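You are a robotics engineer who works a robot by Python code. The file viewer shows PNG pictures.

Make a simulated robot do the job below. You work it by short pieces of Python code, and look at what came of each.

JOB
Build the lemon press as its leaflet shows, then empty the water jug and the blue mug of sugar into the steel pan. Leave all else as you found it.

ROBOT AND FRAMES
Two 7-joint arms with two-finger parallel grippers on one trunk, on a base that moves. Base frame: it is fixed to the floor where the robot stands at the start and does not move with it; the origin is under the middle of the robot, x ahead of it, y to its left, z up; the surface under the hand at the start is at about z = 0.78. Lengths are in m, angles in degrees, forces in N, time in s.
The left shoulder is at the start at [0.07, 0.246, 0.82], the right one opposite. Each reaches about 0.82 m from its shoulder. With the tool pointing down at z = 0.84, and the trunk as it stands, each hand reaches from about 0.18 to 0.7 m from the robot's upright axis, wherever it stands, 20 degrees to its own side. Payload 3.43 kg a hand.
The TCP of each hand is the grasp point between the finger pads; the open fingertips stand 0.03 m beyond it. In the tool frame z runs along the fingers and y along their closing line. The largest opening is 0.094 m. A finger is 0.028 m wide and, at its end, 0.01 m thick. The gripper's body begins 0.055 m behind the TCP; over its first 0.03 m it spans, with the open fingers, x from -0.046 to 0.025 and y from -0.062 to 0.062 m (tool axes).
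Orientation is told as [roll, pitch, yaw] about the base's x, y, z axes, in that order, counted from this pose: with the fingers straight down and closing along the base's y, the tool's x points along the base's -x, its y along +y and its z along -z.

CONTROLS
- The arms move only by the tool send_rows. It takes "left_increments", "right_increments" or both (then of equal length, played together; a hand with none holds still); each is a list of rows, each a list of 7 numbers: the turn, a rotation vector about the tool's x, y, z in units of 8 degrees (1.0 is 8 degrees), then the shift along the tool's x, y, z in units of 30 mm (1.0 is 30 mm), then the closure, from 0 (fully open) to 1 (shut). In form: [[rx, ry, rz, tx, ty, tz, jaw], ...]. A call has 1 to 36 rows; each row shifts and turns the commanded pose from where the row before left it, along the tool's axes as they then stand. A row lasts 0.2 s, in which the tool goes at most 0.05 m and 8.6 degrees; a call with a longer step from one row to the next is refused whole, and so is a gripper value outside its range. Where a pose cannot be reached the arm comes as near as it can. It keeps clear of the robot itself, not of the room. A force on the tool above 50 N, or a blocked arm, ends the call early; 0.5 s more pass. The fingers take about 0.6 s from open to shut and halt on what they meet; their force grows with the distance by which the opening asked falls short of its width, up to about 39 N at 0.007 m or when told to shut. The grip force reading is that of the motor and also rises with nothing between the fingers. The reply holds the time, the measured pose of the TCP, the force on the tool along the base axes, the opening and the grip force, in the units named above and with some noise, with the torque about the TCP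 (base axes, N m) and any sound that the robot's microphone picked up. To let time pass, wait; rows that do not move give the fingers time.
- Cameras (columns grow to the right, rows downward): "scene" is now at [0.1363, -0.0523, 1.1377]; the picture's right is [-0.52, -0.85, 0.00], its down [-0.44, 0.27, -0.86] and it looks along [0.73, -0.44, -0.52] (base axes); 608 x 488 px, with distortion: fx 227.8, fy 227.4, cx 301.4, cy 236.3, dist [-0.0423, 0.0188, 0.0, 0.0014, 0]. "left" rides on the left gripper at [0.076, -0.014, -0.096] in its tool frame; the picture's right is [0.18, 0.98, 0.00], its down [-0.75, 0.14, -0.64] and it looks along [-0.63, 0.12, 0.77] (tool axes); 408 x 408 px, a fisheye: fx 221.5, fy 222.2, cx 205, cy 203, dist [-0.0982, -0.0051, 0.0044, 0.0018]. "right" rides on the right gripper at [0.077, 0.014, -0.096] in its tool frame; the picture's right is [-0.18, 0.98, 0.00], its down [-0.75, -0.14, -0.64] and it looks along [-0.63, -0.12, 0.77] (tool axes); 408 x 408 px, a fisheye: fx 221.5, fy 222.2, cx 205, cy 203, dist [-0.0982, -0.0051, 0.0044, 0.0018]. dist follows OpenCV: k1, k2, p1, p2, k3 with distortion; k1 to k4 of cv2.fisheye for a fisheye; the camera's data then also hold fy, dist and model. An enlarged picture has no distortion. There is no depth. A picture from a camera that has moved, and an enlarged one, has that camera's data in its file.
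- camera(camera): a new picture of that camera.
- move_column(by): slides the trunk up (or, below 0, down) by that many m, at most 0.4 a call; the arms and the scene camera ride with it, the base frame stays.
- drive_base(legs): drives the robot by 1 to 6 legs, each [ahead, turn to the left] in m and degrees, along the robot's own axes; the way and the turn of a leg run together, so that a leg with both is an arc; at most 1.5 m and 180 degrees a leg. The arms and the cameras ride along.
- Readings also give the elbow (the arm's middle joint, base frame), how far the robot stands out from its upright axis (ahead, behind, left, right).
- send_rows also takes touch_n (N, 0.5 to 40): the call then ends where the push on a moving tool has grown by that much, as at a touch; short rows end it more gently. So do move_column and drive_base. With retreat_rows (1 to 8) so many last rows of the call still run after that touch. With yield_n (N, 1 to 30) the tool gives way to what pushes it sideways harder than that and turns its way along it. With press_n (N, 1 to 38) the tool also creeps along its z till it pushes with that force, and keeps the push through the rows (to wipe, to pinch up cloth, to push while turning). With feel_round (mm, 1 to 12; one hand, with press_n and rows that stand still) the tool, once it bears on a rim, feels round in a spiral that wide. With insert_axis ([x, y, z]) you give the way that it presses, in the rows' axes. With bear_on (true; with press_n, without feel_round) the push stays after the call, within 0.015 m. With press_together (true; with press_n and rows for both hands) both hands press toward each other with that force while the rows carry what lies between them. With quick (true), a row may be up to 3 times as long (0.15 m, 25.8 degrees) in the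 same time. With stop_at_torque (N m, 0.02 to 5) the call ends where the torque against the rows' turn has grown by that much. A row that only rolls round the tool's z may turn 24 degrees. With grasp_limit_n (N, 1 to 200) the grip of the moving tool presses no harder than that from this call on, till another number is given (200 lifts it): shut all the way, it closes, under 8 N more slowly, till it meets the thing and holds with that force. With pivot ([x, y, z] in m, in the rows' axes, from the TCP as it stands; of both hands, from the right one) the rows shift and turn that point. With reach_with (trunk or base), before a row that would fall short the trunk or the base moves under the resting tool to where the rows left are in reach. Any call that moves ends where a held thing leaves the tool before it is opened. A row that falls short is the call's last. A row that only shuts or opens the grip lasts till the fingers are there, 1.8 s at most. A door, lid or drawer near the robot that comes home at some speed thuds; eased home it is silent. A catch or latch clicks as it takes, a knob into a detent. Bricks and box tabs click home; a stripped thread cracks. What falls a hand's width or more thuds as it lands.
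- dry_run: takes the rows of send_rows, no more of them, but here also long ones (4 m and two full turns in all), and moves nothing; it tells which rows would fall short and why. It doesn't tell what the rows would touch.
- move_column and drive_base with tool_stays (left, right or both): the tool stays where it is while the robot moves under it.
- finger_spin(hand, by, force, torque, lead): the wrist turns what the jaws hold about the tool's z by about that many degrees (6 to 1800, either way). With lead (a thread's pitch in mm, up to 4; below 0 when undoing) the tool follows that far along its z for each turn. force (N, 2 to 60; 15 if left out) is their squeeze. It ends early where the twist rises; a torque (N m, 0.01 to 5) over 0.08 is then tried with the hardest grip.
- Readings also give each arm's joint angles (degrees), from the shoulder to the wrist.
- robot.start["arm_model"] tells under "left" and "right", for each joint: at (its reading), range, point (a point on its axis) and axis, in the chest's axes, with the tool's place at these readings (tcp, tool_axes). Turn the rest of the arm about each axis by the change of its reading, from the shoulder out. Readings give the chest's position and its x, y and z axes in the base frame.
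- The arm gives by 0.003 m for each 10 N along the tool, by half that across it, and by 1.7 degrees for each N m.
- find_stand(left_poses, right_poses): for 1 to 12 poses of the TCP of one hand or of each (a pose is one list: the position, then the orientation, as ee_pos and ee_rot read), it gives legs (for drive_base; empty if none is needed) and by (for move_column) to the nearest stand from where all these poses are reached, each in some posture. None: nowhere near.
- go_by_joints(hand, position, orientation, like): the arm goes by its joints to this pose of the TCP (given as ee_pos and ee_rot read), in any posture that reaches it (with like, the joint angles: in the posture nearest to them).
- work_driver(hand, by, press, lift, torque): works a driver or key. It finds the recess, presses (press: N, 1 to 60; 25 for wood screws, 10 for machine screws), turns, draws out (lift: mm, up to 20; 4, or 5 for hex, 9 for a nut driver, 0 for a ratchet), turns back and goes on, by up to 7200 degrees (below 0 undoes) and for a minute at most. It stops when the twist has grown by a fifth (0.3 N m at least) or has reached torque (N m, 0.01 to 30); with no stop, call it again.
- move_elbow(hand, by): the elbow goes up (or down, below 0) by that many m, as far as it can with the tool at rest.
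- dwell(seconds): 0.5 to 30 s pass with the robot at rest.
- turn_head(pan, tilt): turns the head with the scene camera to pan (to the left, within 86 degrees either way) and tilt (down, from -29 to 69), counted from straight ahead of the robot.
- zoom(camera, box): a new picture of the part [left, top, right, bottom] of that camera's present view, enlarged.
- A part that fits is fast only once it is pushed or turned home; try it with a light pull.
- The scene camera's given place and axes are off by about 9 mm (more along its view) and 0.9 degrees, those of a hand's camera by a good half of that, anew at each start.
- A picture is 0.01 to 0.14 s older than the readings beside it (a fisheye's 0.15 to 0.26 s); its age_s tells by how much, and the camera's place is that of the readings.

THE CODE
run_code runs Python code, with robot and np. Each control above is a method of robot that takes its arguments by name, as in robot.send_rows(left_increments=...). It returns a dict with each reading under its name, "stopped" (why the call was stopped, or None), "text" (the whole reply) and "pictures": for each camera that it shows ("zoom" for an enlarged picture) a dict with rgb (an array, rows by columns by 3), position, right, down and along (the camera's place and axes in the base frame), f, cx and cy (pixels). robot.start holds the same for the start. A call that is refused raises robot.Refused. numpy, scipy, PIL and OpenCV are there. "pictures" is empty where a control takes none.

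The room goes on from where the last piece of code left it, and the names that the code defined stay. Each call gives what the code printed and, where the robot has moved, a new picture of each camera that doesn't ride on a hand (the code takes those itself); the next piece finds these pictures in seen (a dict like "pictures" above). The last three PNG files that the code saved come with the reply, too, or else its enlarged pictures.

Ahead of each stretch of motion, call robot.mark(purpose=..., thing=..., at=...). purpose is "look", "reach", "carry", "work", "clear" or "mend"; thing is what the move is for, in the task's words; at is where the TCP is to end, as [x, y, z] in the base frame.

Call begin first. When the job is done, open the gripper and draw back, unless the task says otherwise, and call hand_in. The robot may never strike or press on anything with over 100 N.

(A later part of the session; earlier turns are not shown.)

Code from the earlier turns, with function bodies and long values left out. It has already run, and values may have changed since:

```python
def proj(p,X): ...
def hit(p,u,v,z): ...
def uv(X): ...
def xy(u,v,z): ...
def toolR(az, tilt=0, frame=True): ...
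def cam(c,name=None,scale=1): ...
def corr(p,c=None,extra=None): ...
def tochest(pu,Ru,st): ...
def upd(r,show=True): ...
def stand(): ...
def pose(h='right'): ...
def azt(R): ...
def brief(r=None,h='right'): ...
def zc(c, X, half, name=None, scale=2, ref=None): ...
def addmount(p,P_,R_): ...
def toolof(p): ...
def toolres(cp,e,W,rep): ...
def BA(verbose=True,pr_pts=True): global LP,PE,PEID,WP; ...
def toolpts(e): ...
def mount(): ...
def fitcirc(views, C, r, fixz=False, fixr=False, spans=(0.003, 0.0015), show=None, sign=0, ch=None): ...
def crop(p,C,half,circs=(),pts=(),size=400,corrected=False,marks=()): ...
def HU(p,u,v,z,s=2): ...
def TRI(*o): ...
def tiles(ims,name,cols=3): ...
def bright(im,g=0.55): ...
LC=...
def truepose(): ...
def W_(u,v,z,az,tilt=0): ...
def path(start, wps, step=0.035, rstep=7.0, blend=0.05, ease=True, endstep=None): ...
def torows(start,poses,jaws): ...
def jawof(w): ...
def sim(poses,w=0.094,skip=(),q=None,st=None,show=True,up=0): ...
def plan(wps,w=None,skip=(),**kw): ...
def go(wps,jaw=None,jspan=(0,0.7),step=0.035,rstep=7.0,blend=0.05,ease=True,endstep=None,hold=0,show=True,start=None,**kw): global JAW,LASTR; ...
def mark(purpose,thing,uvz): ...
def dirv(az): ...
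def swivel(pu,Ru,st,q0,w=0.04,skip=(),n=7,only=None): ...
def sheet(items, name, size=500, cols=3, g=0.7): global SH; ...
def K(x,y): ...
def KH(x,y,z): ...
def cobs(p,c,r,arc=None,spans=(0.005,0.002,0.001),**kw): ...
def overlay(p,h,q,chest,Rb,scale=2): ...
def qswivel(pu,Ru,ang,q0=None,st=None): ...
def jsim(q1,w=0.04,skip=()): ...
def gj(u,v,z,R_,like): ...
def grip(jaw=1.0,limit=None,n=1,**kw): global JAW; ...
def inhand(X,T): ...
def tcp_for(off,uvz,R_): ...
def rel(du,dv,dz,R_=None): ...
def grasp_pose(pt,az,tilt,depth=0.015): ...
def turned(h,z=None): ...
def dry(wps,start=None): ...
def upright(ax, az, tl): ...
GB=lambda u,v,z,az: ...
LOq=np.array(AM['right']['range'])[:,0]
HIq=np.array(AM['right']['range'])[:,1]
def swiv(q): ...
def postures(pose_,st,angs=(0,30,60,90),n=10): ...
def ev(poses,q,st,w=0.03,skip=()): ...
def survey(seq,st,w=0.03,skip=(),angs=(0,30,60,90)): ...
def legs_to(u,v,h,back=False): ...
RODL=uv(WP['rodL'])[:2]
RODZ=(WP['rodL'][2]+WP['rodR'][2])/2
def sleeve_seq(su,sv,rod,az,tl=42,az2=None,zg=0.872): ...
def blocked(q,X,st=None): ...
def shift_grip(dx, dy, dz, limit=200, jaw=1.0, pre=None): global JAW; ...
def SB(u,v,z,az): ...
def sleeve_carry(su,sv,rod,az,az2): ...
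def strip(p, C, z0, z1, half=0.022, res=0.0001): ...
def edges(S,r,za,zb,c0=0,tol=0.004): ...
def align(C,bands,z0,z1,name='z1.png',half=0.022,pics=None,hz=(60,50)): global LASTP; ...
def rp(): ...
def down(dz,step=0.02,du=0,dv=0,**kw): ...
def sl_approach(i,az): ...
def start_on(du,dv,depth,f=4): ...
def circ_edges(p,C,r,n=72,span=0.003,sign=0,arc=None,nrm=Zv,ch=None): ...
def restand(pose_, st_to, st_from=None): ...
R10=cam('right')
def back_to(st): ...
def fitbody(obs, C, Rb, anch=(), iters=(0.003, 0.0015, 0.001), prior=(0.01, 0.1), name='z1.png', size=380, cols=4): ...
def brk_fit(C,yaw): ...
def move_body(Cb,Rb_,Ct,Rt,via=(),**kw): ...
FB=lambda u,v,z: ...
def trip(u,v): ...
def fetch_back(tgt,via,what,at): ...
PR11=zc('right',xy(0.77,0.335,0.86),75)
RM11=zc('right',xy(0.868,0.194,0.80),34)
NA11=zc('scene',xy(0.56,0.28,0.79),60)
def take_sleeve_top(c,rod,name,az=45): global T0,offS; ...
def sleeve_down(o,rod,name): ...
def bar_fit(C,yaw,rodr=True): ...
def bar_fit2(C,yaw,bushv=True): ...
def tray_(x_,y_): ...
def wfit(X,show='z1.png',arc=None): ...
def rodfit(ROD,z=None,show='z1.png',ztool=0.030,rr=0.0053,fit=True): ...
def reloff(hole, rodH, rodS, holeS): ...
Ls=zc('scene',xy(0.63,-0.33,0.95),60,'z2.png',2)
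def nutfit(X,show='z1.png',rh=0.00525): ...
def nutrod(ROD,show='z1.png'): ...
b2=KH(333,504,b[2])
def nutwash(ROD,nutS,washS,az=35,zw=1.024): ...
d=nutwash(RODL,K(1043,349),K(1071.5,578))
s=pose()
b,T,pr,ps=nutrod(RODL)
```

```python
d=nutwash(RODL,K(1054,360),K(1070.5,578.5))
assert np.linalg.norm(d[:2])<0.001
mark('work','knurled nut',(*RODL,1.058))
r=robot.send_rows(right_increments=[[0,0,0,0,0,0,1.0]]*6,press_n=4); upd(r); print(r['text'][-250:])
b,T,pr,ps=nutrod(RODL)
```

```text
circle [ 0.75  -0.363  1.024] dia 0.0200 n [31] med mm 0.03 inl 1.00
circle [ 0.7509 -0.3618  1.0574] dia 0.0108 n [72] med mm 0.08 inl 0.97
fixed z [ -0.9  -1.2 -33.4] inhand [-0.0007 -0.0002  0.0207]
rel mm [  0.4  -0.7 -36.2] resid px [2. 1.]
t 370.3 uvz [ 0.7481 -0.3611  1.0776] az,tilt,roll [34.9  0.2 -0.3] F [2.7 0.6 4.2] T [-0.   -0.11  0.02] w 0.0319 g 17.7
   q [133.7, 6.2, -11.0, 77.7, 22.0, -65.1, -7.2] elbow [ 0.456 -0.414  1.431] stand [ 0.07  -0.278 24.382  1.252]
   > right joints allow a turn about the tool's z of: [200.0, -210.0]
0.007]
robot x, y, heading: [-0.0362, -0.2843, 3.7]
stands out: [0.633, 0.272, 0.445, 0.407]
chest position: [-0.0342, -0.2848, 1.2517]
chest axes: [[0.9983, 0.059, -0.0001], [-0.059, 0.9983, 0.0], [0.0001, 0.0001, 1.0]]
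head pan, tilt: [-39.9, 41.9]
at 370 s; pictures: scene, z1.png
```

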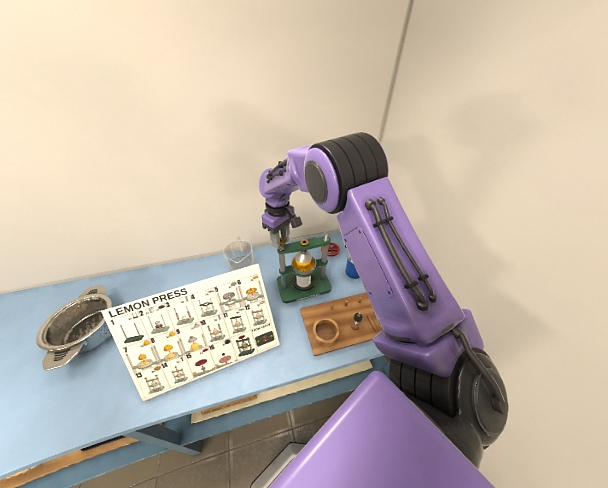

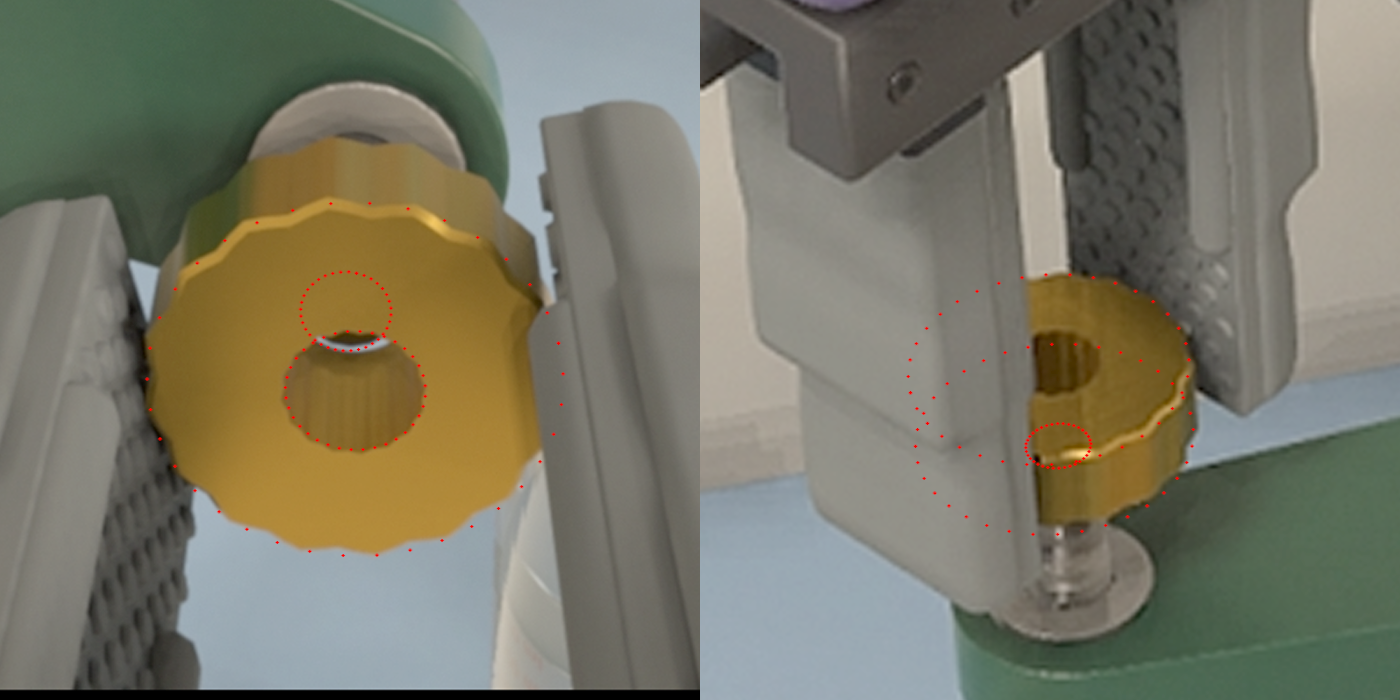

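```python
print(LOq,HIq)
rows=[[0,0,a_/8,0,0,0,1.0] for a_ in (6,12,16,18,18,18,18,16,12,6)]
print(robot.dry_run(right_increments=rows)['text'])
r=robot.send_rows(right_increments=rows,press_n=4,stop_at_torque=0.3); upd(r); print(r['text'][-200:])
b,T,pr,ps=nutrod(RODL)
```

```text
[ -66.  -23. -147.    2. -164. -164. -172.] [170. 147. 147. 144. 164. 164. 172.]
every row is in reach
t 373.0 uvz [ 0.7485 -0.3616  1.0674] az,tilt,roll [-105.2   -0.1    0.2] F [ 1.6 -0.   0. ] T [ 0.01 -0.05  0.  ] w 0.0319 g 18.2
   q [127.2, -9.0, -29.4, 77.7, 52.5, -69.7, 118.0] elbow [ 0.449 -0.345  1.405] stand [ 0.071 -0.278 24.382  1.252]
   > right joints allow a turn about the tool's z of: [60.0, -350.0]
tands out: [0.67, 0.272, 0.445, 0.411]
chest position: [-0.0338, -0.2851, 1.2517]
chest axes: [[0.9983, 0.059, -0.0005], [-0.059, 0.9983, 0.0002], [0.0005, -0.0002, 1.0]]
head pan, tilt: [-39.9, 41.9]
at 373 s; pictures: scene, z1.png
```

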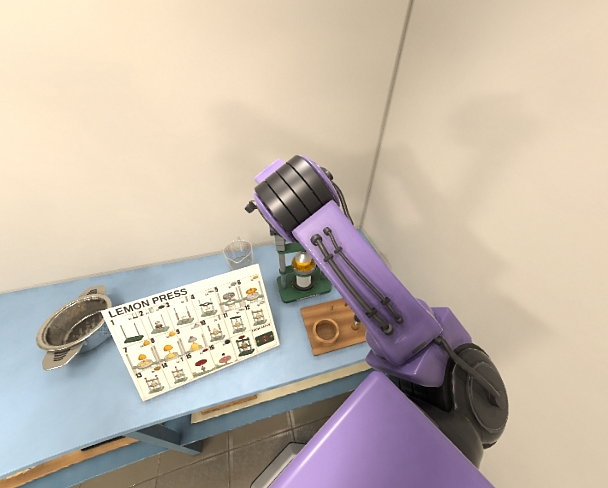

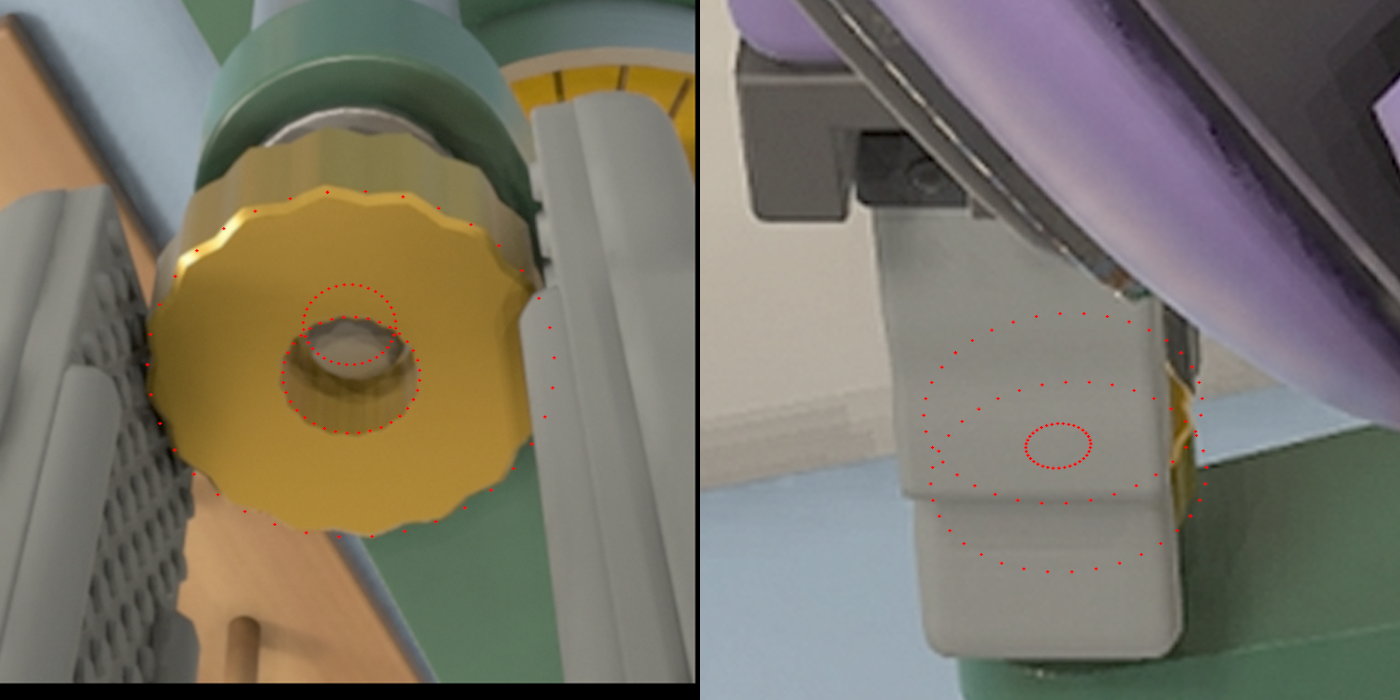

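```python
r=robot.send_rows(right_increments=[[0,0,0,0,0,0,1.0]]*8,press_n=4); upd(r); print(r.get('right_mean force'))
b,T,pr,ps=nutrod(RODL)
```

```text
t 374.8 uvz [ 0.7489 -0.3616  1.0641] az,tilt,roll [-105.1   -0.1    0.2] F [ 5.5 -2.1  4.2] T [-0.02 -0.01  0.03] w 0.0319 g 18.0
   q [126.7, -8.9, -29.3, 77.6, 52.4, -69.1, 117.7] elbow [ 0.448 -0.342  1.405] stand [ 0.071 -0.278 24.382  1.252]
   > right joints allow a turn about the tool's z of: [60.0, -350.0]
[2.3, -2.18, 0.86]
at 375 s; pictures: scene, z1.png
```

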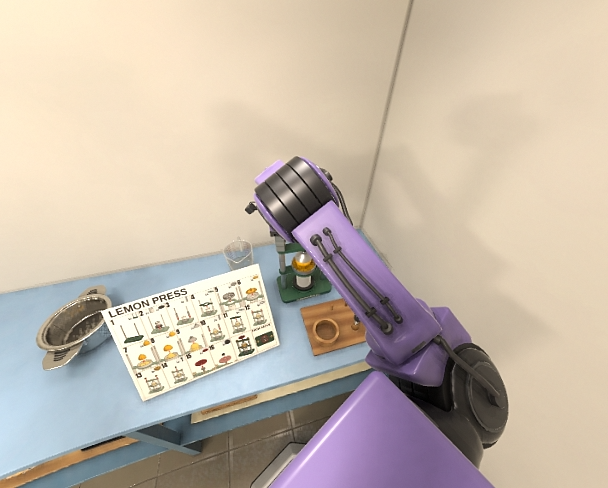

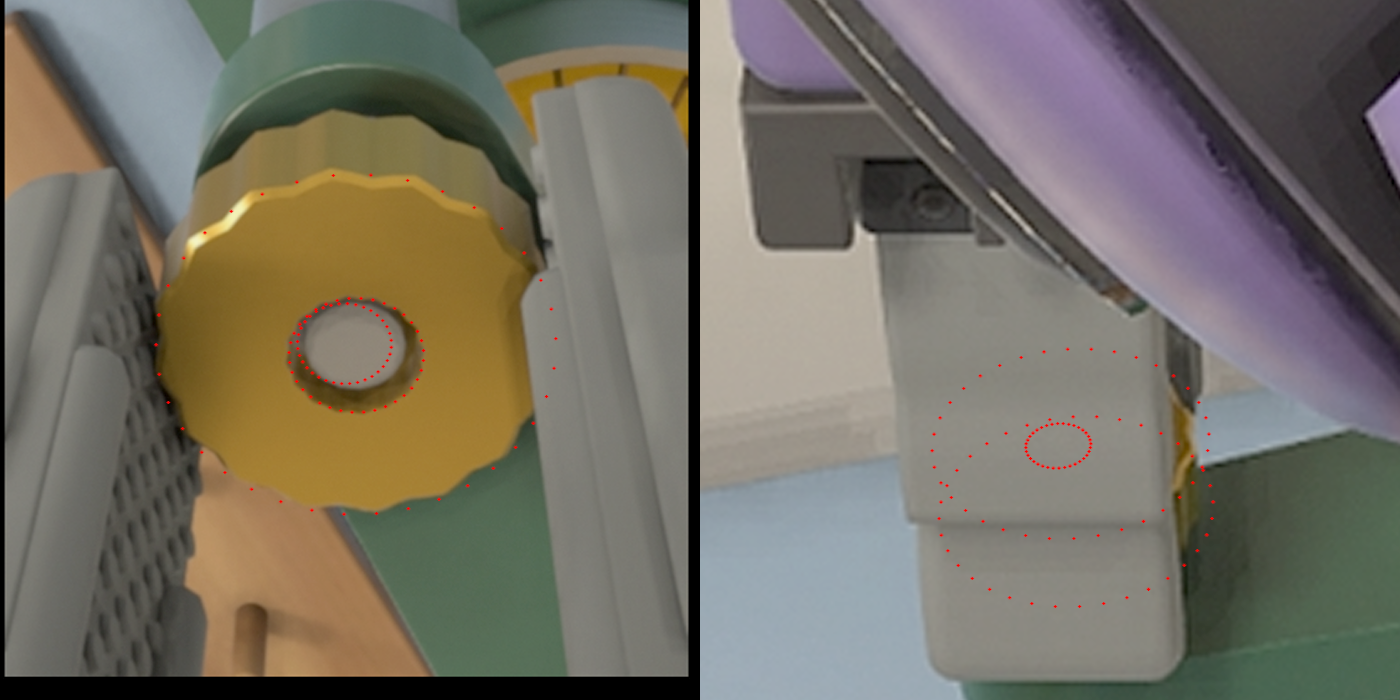

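```python
JAW=jawof(0.041)
rows=[[0,0,0,0,0,0,JAW]]+[[0,0,-a_/8,0,0,0,JAW] for a_ in (10,20,24,24,24,24,20,10)]
r=robot.send_rows(right_increments=rows[:1]); upd(r)
r=robot.send_rows(right_increments=rows[1:]); upd(r)
b,T,pr,ps=nutrod(RODL)
hb,_=fitcirc([pr],b,0.0054,fixr=True,fixz=True,spans=(0.002,0.0012,0.0008)); print(inhand(xy(*hb),T))
```

```text
t 375.8 uvz [ 0.748  -0.3611  1.0658] az,tilt,roll [-105.1   -0.1    0.1] F [0.4 0.  1.1] T [0.02 0.01 0.03] w 0.0411 g 0.1
   q [126.7, -8.9, -29.2, 77.6, 52.4, -69.2, 117.7] elbow [ 0.45  -0.344  1.404] stand [ 0.07  -0.278 24.388  1.252]
   > right joints allow a turn about the tool's z of: [60.0, -350.0]
t 378.1 uvz [ 0.7475 -0.3611  1.0632] az,tilt,roll [51.1  0.3 -0.3] F [ 0.1  0.4 -0.7] T [ 0.02 -0.02 -0.03] w 0.0411 g 0.1
   q [133.1, 11.2, -5.6, 78.1, 12.6, -62.9, -19.2] elbow [ 0.469 -0.431  1.425] stand [ 0.07  -0.278 24.382  1.252]
   > right joints allow a turn about the tool's z of: [210.0, -190.0]
circle [ 0.7504 -0.3623  1.0433] dia 0.0108 n [31] med mm 0.15 inl 0.90
[-0.0007 -0.0005  0.0207]
at 378 s; pictures: scene, z1.png
```

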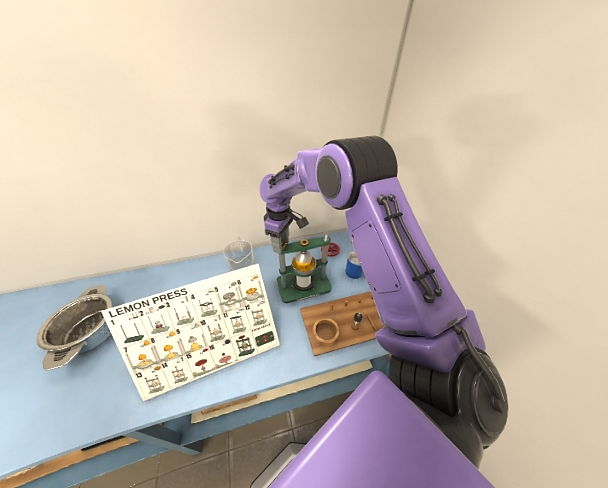

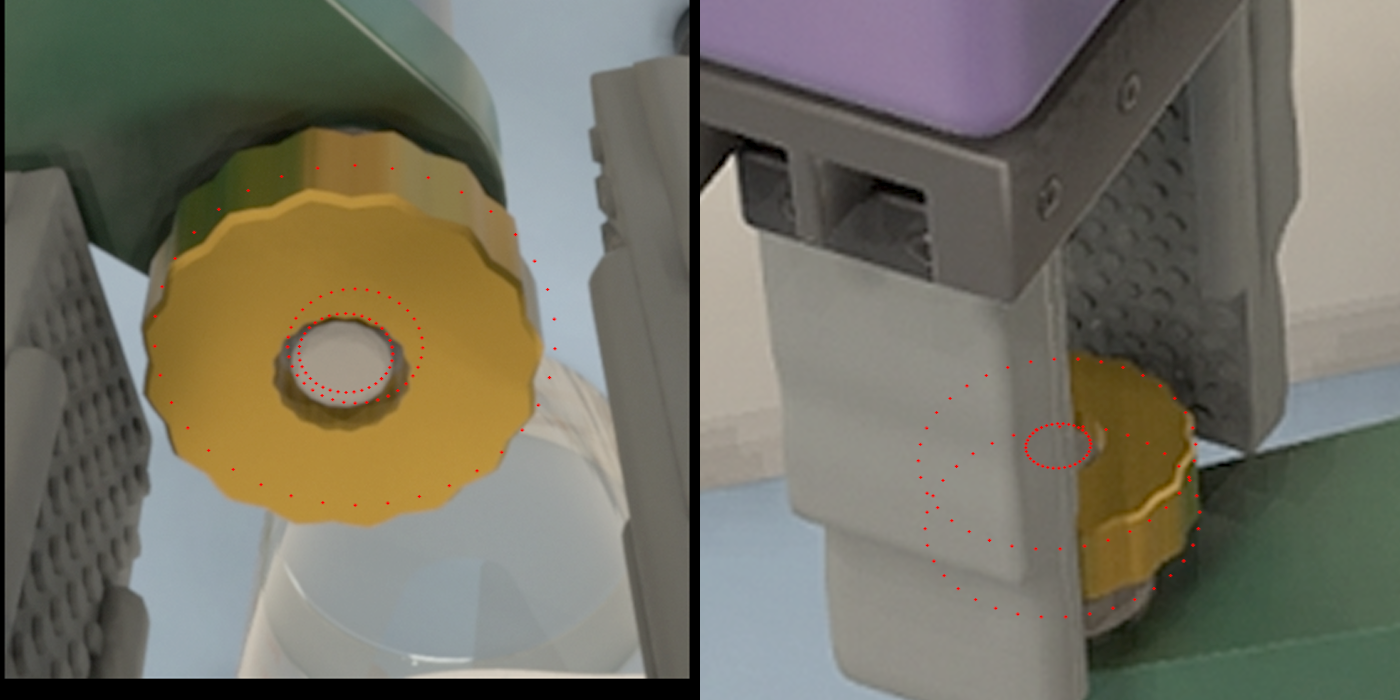

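```python
c_=KH(341,372,b[2]+0.0015); o=inhand(xy(*c_),T); print(o)
r=robot.send_rows(right_increments=[[0,0,0,o[0]/0.03*0.9,o[1]/0.03*0.9,-0.0005/0.03,JAW],[0,0,0,0,0,0,JAW]],grasp_limit_n=200); upd(r)
r=robot.finger_spin(hand='right',by=1800,force=15,torque=0.25,lead=1.5); upd(r); print(r['text'])
b,T,pr,ps=nutrod(RODL)
```

```text
[-0.0016 -0.0014  0.0192]
t 378.6 uvz [ 0.7492 -0.3607  1.0629] az,tilt,roll [51.1  0.3 -0.2] F [-0.5 -0.2  0.5] T [-0.02 -0.01  0.04] w 0.0411 g 0.1
   q [132.9, 11.2, -5.5, 77.6, 12.8, -63.3, -19.0] elbow [ 0.469 -0.431  1.425] stand [ 0.07  -0.278 24.382  1.252]
   > right joints allow a turn about the tool's z of: [210.0, -190.0]
t 440.1 uvz [ 0.7485 -0.36    1.061 ] az,tilt,roll [-138.9   -0.3   -0.2] F [-0.2 -0.3 -0.4] T [ 0.01 -0.03 -0.01] w 0.0479 g 0.0
   q [127.3, -6.5, -26.4, 77.6, 48.3, -67.3, 152.8] elbow [ 0.451 -0.353  1.41 ] stand [ 0.07  -0.278 24.382  1.252]
   > fingers rolled: 1090.0
   > strokes: 7
clock: 440.1
left_ee_pos: [0.472, 0.1089, 1.4004]
left_ee_rot: [0.0, 0.0, 3.4]
left_force: [0.4, 0.7, 0.7]
left_mean force: [-0.03, -0.16, -0.1]
left_wrist_torque: [0.02, -0.02, -0.01]
left_width: 0.0942
left_grip_force: 0.0
left_joint angles: [152.6, 28.4, 29.0, 55.3, 91.5, 135.1, 134.3]
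left_elbow: [0.1569, 0.0984, 1.474]
right_ee_pos: [0.5698, -0.6043, 1.061]
right_ee_rot: [-0.2, 0.3, -159.9]
right_force: [-0.3, -0.2, -0.4]
right_mean force: [-0.17, -0.08, -0.21]
right_wrist_torque: [0.0, -0.03, -0.01]
right_width: 0.0479
right_grip_force: 0.0
right_joint angles: [127.3, -6.5, -26.4, 77.6, 48.3, -67.3, 152.8]
right_elbow: [0.2948, -0.4911, 1.4103]
trunk travel left (down, up): [-0.833, 0.007]
robot x, y, heading: [-0.0362, -0.2843, 3.7]
stands out: [0.686, 0.272, 0.446, 0.412]
chest position: [-0.0342, -0.2847, 1.2521]
chest axes: [[0.9983, 0.059, -0.0001], [-0.059, 0.9983, -0.0001], [0.0001, 0.0001, 1.0]]
head pan, tilt: [-39.9, 41.9]
fingers rolled: 1090.0
strokes: 7
at 440 s; pictures: scene, z1.png
```

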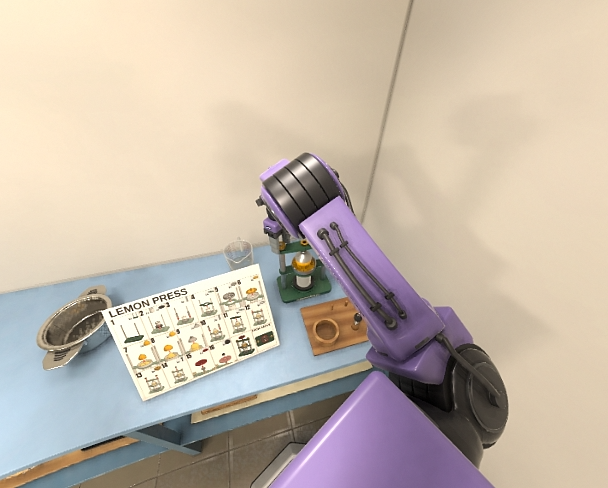

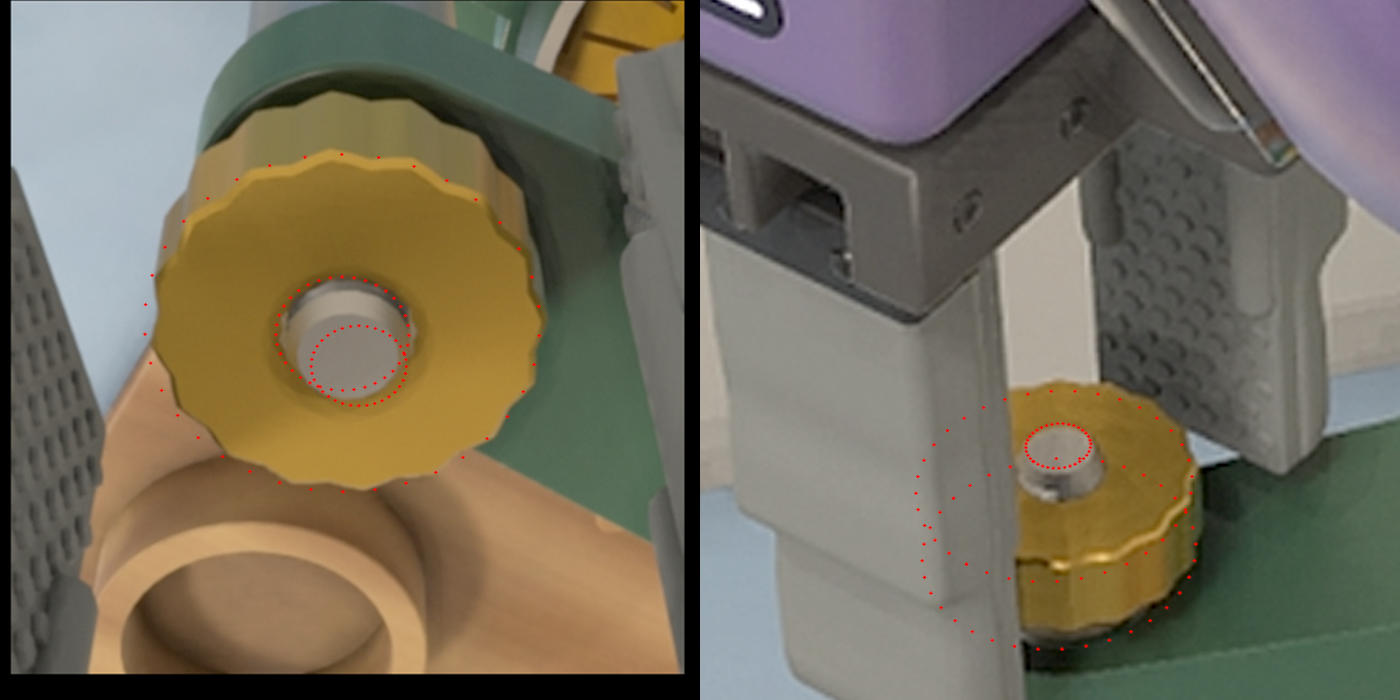

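```python
r=robot.finger_spin(hand='right',by=1080,force=15,torque=0.25,lead=1.5); upd(r); print(r['text'][-420:]); print(r.get('stopped'))
b,T,pr,ps=nutrod(RODL)
```

```text
t 481.8 uvz [ 0.7509 -0.3613  1.0585] az,tilt,roll [30.3 -0.6  0.1] F [-0.4  0.2  0.4] T [-0.02 -0.02  0.04] w 0.0481 g 0.0
   q [131.6, 16.8, 1.0, 76.2, 3.3, -65.3, 8.2] elbow [ 0.478 -0.453  1.415] stand [ 0.07  -0.278 24.382  1.252]
   STOPPED: the twist at the wrist rose to the torque asked for
   > fingers rolled: 361.0
   > strokes: 5
   > stopped: the twist at the wrist rose to the torque asked for
]
right_elbow: [0.2837, -0.5939, 1.4153]
trunk travel left (down, up): [-0.833, 0.007]
robot x, y, heading: [-0.0362, -0.2843, 3.7]
stands out: [0.637, 0.272, 0.445, 0.41]
chest position: [-0.0342, -0.2848, 1.2521]
chest axes: [[0.9983, 0.059, -0.0002], [-0.059, 0.9983, 0.0], [0.0002, 0.0, 1.0]]
head pan, tilt: [-39.9, 41.9]
fingers rolled: 361.0
strokes: 5
stopped: the twist at the wrist rose to the torque asked for
the twist at the wrist rose to the torque asked for
at 482 s; pictures: scene, z1.png
```

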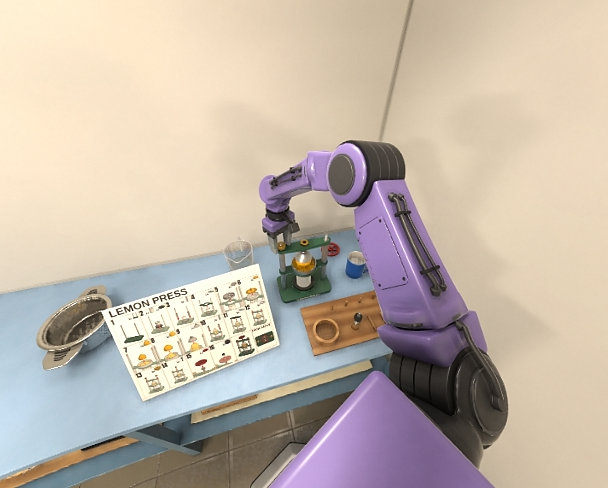

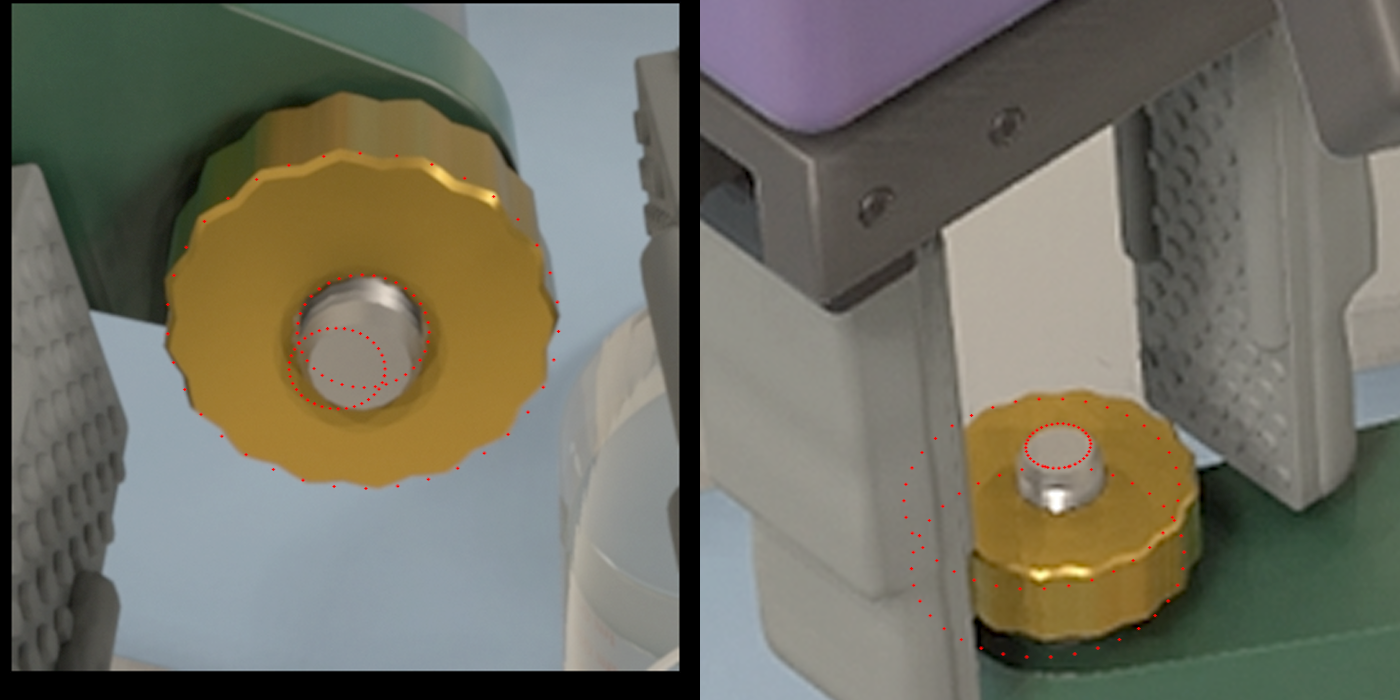

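```python
NA=(0.6367,0.190,0.793)
pl1=zc('left',xy(0.60,0.13,0.88),50)
vs=[(pl1,(0.60,0.13,0.90),0.17,[],[LC[0],LC[3],NA]),(NA11,(0.62,0.15,0.85),0.17,[],[LC[0],LC[3],NA]),(PR11,(0.62,0.15,0.88),0.17,[],[LC[0],LC[3],NA]),(R10,(0.62,0.15,0.88),0.17,[],[LC[0],LC[3],NA]),(RM11,(0.62,0.15,0.88),0.17,[],[LC[0],LC[3],NA]),(Ls,(0.62,0.1,0.9),0.17,[],[LC[0],LC[3],NA])]
vs[5]=(zc('scene',xy(0.58,0.13,0.92),50),(0.58,0.13,0.92),0.17,[],[LC[0],LC[3],NA])
sheet(vs,'z1.png',size=560)
```

```text
at 482 s; pictures: z1.png
```

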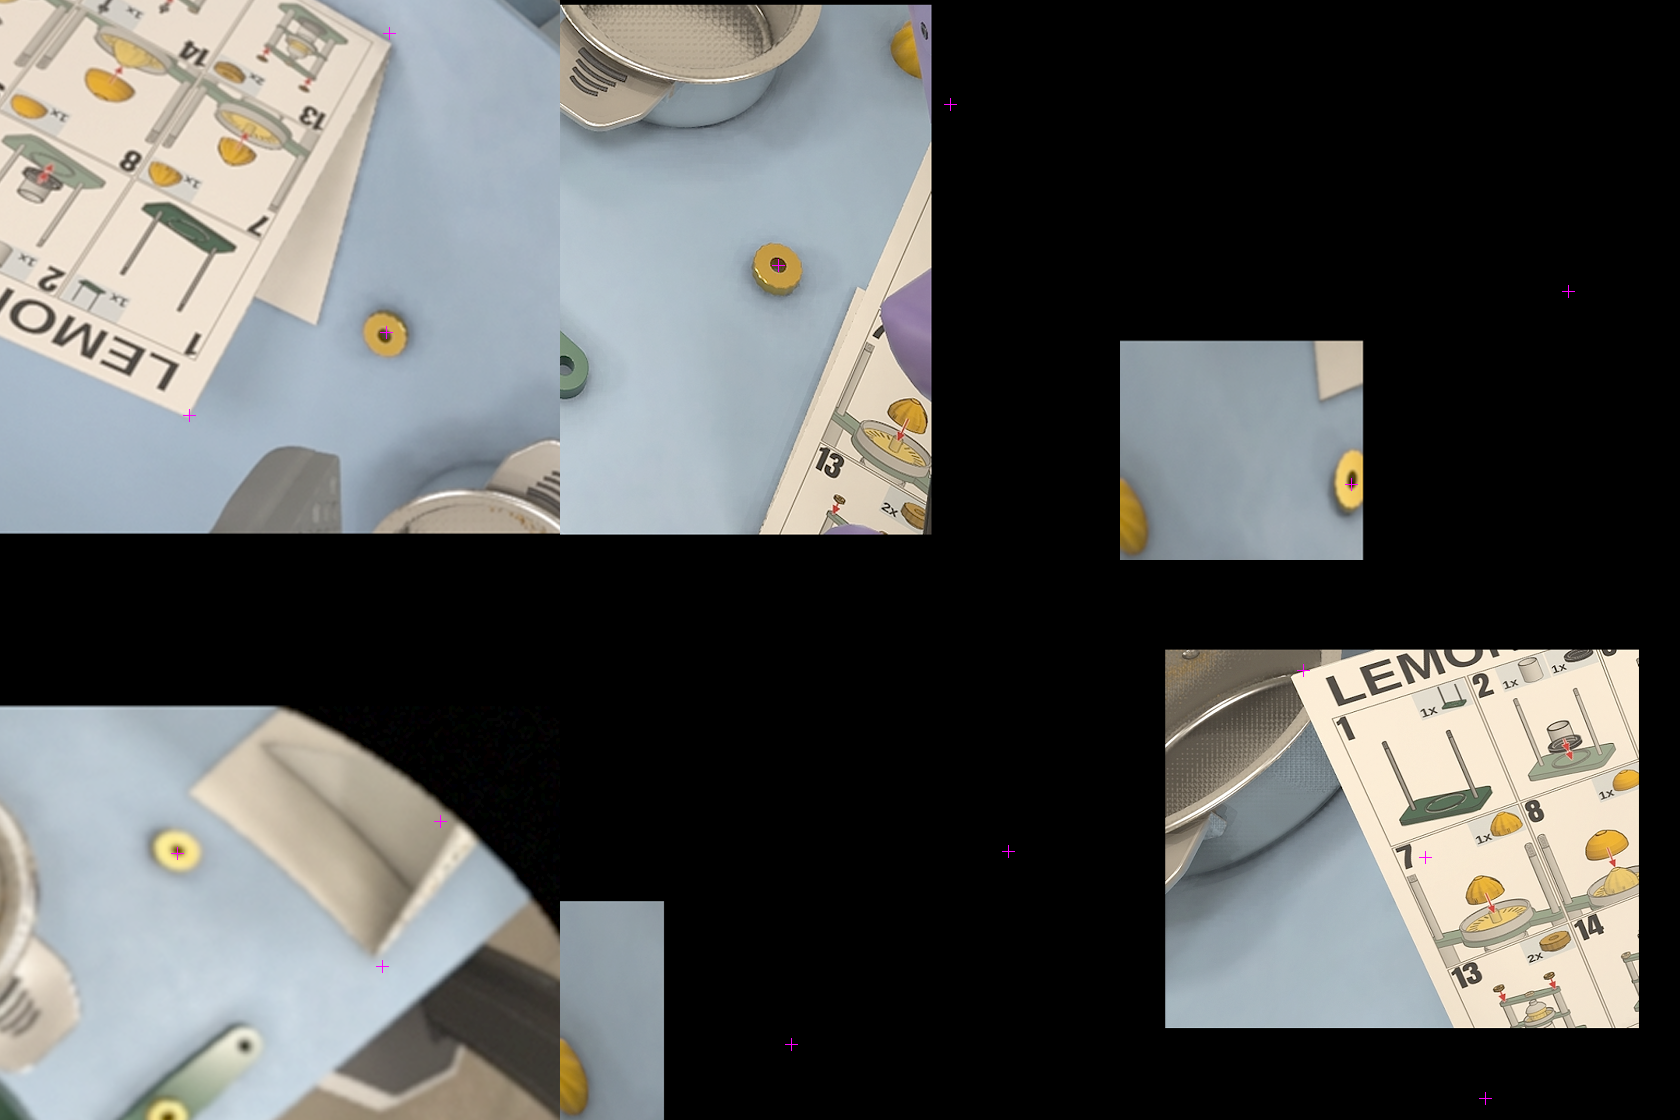

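```python
print(TRI(K(190,414),K(1291,676)), KH(317,324,0.781), KH(857,288,0.781))
tu,tv=0.115,-0.10
lg=legs_to(tu,tv,0); st=stand(); STL=(tu,tv,st[2]+lg[0][1],st[3])
s=pose()
for az,tl in ((-80,10),(-60,12),(-45,12),(-45,18),(-30,15),(-60,0)):
    g=grasp_pose((NA[0],NA[1],0.7865),az,tl,depth=0.0265)
    top=(xy(0.60,0.26,1.13),toolR(az,tl)); car=restand(top,STL)
    q=sim(path(s,[(s[0]+[0,0,0.06],s[1]),car],blend=0.03),0.046,skip=('rodL','bar'),show=False)
    print(az,tl,uv(car[0]).round(3),azt(car[1]).round(),uv(g[0]).round(4))
    q2=sim(path(top,[(g[0]+xy(-0.01,0.03,0.09),g[1]),(g[0]+xy(0,0,0.025),g[1]),g]),0.046,q=q,st=STL)
```

```text
(array([0.6243, 0.139 , 1.0417]), array([0.0011, 0.0011])) [0.6665 0.1447 0.781 ] [0.6634 0.1438 0.781 ]
-80 10 [ 0.654 -0.433  1.13 ] [-131.   10.    0.] [0.6359 0.1945 0.8126]
sim n 12 err 0.000 q [103.   4. -24.  90.  47. -32. 116.] elbow [0.473 0.177 1.292] [('cam-pan', 0.016, 11), ('body-pan', 0.023, 11), ('fing-leafstand', 0.031, 10), ('body-leaflet', 0.041, 9)]
-60 12 [ 0.654 -0.433  1.13 ] [-111.   12.    0.] [0.6339 0.1948 0.8124]
sim n 12 err 0.000 q [104.   3. -23.  92.  38. -27. 103.] elbow [0.466 0.179 1.295] [('fing-leafstand', 0.021, 11), ('body-pan', 0.023, 11), ('body-leaflet', 0.031, 9), ('body-leafstand', 0.036, 11)]
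-45 12 [ 0.654 -0.433  1.13 ] [-96.  12.   0.] [0.6328 0.1939 0.8124]
sim n 12 err 0.000 q [105.   4. -21.  95.  32. -20.  90.] elbow [0.47  0.177 1.302] [('fing-leafstand', 0.015, 10), ('body-leaflet', 0.019, 9), ('body-pan', 0.032, 11), ('body-leafstand', 0.032, 11)]
-45 18 [ 0.654 -0.433  1.13 ] [-96.  18.   0.] [0.6309 0.1958 0.8117]
sim n 12 err 0.000 q [102.  -4. -24.  93.  31. -24.  99.] elbow [0.436 0.189 1.287] [('fing-leafstand', 0.015, 10), ('body-leaflet', 0.028, 9), ('body-pan', 0.032, 11), ('body-leafstand', 0.034, 11)]
-30 15 [ 0.654 -0.433  1.13 ] [-81.  15.   0.] [0.6308 0.1934 0.8121]
sim n 12 err 0.000 q [106.   2. -20.  97.  25. -14.  81.] elbow [0.458 0.18  1.303] [('fing-leafstand', 0.012, 11), ('body-leaflet', 0.014, 9), ('body-leafstand', 0.028, 11), ('cam-leaflet', 0.031, 10)]
-60 0 [ 0.654 -0.433  1.13 ] [-111.    0.    0.] [0.6367 0.19   0.813 ]
sim n 12 err 0.000 q [110.  19. -16.  97.  40. -18.  82.] elbow [0.535 0.139 1.319] [('arm-leaflet', 0.002, 11), ('body-leaflet', 0.011, 9), ('cam-leaflet', 0.018, 9), ('fing-leafstand', 0.02, 11)]
at 482 s; pictures: none, as the robot has not moved
```

```python
az,tl=-60,11
g=grasp_pose((NA[0],NA[1],0.7865),az,tl,depth=0.0265)
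top=(xy(0.605,0.255,1.13),toolR(az,tl)); car=restand(top,STL)
mark('clear','knurled nut',(*RODL,1.12))
s=pose()
w=[(s[0]+[0,0,0.05],s[1]),car]
plan(w,w=0.046,skip=('rodL','bar'),blend=0.03)
go(w,blend=0.03,step=0.04,rstep=8,start=s,jaw=jawof(0.046))
NL=zc('scene',xy(*RODL,1.03),38,'z3.png',2)
mark('reach','knurled nut',uv(g[0]))
trip(tu,tv)
w=[(g[0]+xy(-0.012,0.035,0.12),g[1]),(g[0]+xy(-0.003,0.008,0.04),g[1])]
plan(w,w=0.046)
go(w,step=0.035,endstep=0.005,hold=1)
a,T,nr,ns=nutfit(NA,rh=0.0054)
cam('right','z2.png',2)
```

```text
sim n 24 err 0.000 q [146. -14. -31. 102.  40. -70. 123.] elbow [ 0.376 -0.348  1.474] [('fing-slL', 0.037, 0), ('fing-stack', 0.061, 0), ('fing-leaflet', 0.064, 0), ('body-leaflet', 0.094, 0)]
dry: every row is in reach
t 486.5 uvz [ 0.6526 -0.4379  1.1289] az,tilt,roll [-111.7   11.1    0.1] F [0.  0.  0.7] T [ 0.    0.   -0.02] w 0.0462 g 0.0
   q [147.3, -12.6, -28.5, 102.4, 36.3, -68.7, 124.7] elbow [ 0.378 -0.356  1.483] stand [ 0.07  -0.278 24.382  1.254]
   > right joints allow a turn about the tool's z of: [30.0, -360.0]
   true [ 0.652  -0.4392  1.1276] [-111.67   11.05    0.12] miss mm [-1.   1.3 -2.4]
[[0, 51.511861023274605], [0.18314548294141736, 0]]
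t 490.8 uvz [0.6074 0.2519 1.1267] az,tilt,roll [-60.5  11.1   0. ] F [-0.4  1.  -0.7] T [-0.02 -0.01 -0.03] w 0.0462 g 0.1
   q [147.4, -12.7, -28.4, 102.5, 36.3, -68.7, 124.7] elbow [0.369 0.088 1.483] stand [ 0.117 -0.098 75.388  1.253]
sim n 11 err 0.000 q [112.   2. -22.  97.  34. -28. 106.] elbow [0.466 0.172 1.334] [('fing-leafstand', 0.029, 10), ('body-leaflet', 0.033, 10), ('body-pan', 0.038, 10), ('cam-leaflet', 0.042, 10)]
dry: every row is in reach
t 493.5 uvz [0.6309 0.1993 0.8523] az,tilt,roll [-60.1  11.1   0. ] F [ 0.1 -0.3 -0.4] T [-0.03  0.01 -0.01] w 0.0462 g 0.0
   q [111.4, 2.2, -22.4, 97.0, 34.0, -28.6, 105.9] elbow [0.464 0.168 1.335] stand [ 0.117 -0.101 75.393  1.254]
   > right joints allow a turn about the tool's z of: [80.0, -360.0]
   true [0.6314 0.1993 0.852 ] [-60.08  11.15   0.  ] miss mm [ 0.2 -3.1 -0.5]
circle [0.6365 0.1892 0.793 ] dia 0.0108 n [72] med mm 0.12 inl 1.00
circle [0.6374 0.1869 0.7898] dia 0.0108 n [72] med mm 0.06 inl 1.00
inhand [-0.0014 -0.001   0.0637]
at 494 s; pictures: scene, z3.png, z1.png, z2.png
```

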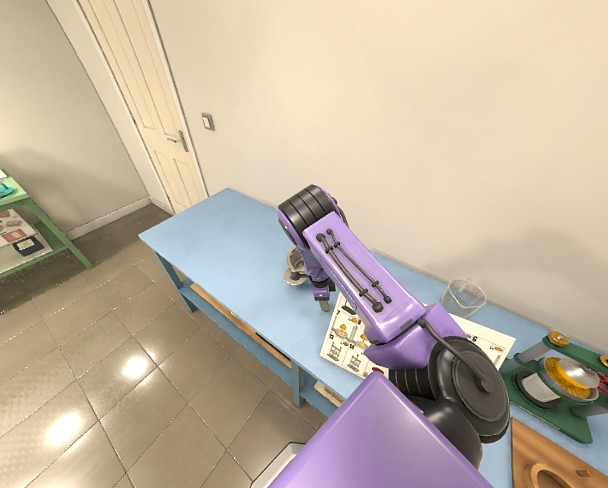

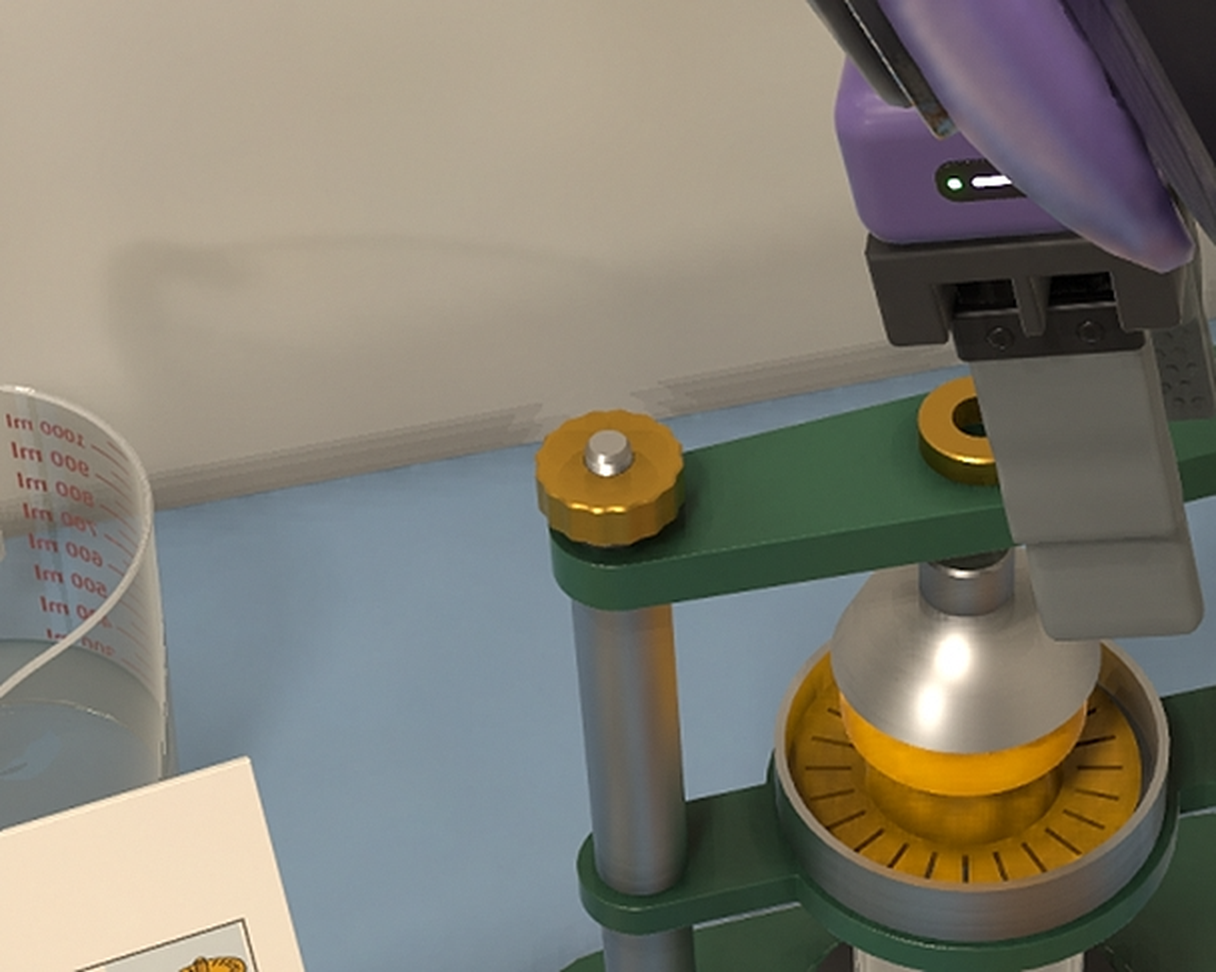

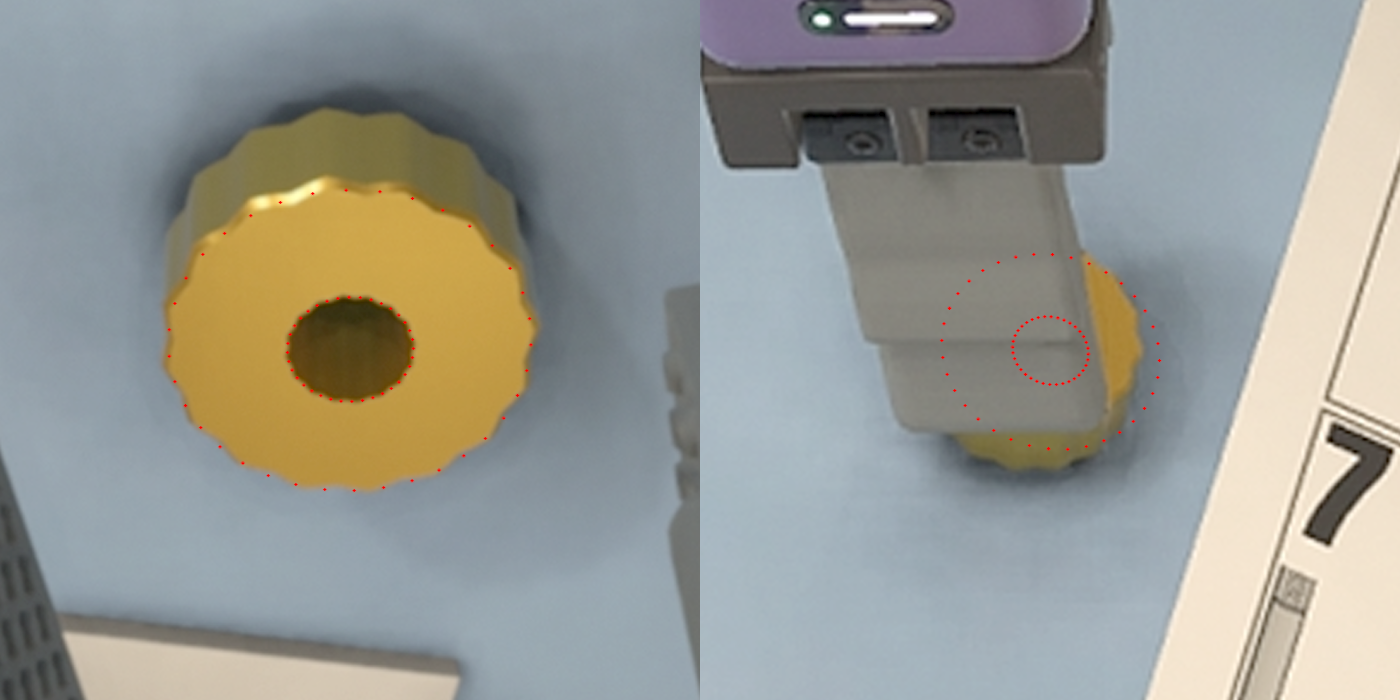

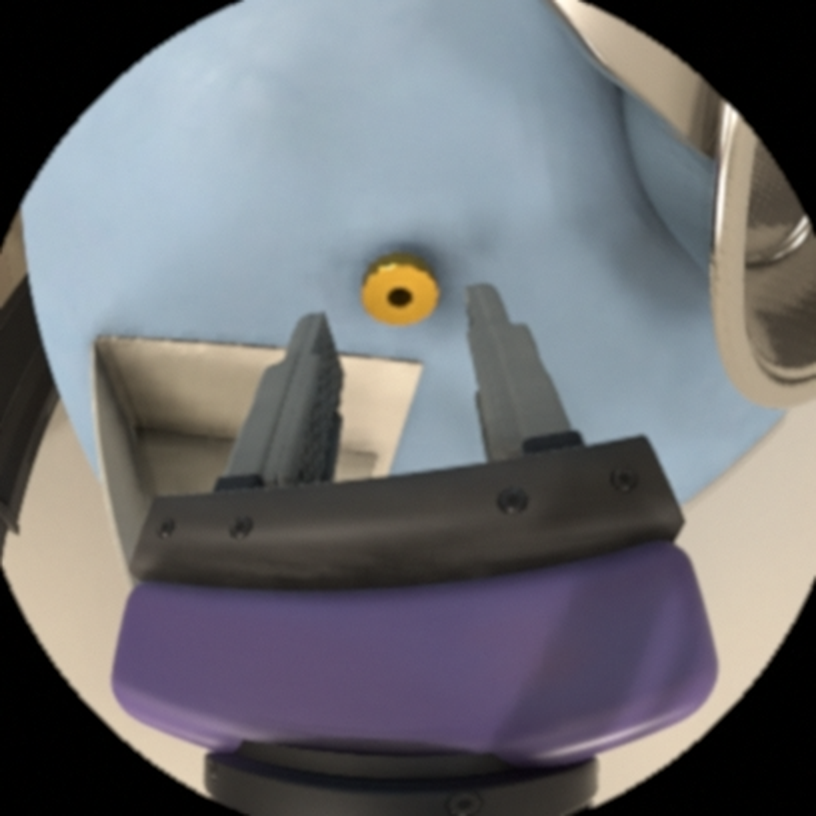

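```python
NA=(0.6365,0.1892,0.793)
g=grasp_pose((NA[0],NA[1],0.7898),az,tl,depth=0.0265); print(uv(g[0]))
go([g],step=0.012,endstep=0.003,hold=1)
a,T,nr,ns=nutfit(NA,rh=0.0053)
print(inhand(hit(corr(nr),*proj(corr(nr),xy(*a)),0.793),T))
```

```text
[0.634  0.1936 0.8158]
t 495.1 uvz [0.6326 0.1964 0.8169] az,tilt,roll [-60.1  11.1  -0.1] F [0.1 0.4 0.3] T [ 0.02 -0.03 -0.01] w 0.0462 g 0.1
   q [105.5, 4.1, -21.2, 92.9, 34.1, -26.0, 104.9] elbow [0.478 0.174 1.307] stand [ 0.117 -0.101 75.393  1.254]
   > right joints allow a turn about the tool's z of: [80.0, -350.0]
   true [0.633  0.1949 0.8176] [-60.13  11.1   -0.04] miss mm [-0.9  1.3  1.8]
circle [0.6367 0.1896 0.793 ] dia 0.0106 n [72] med mm 0.05 inl 1.00
circle [0.6364 0.1901 0.7937] dia 0.0106 n [72] med mm 0.07 inl 1.00
inhand [-0.0011  0.0006  0.0246]
[-0.0015  0.0005  0.0254]
at 495 s; pictures: scene, z1.png
```

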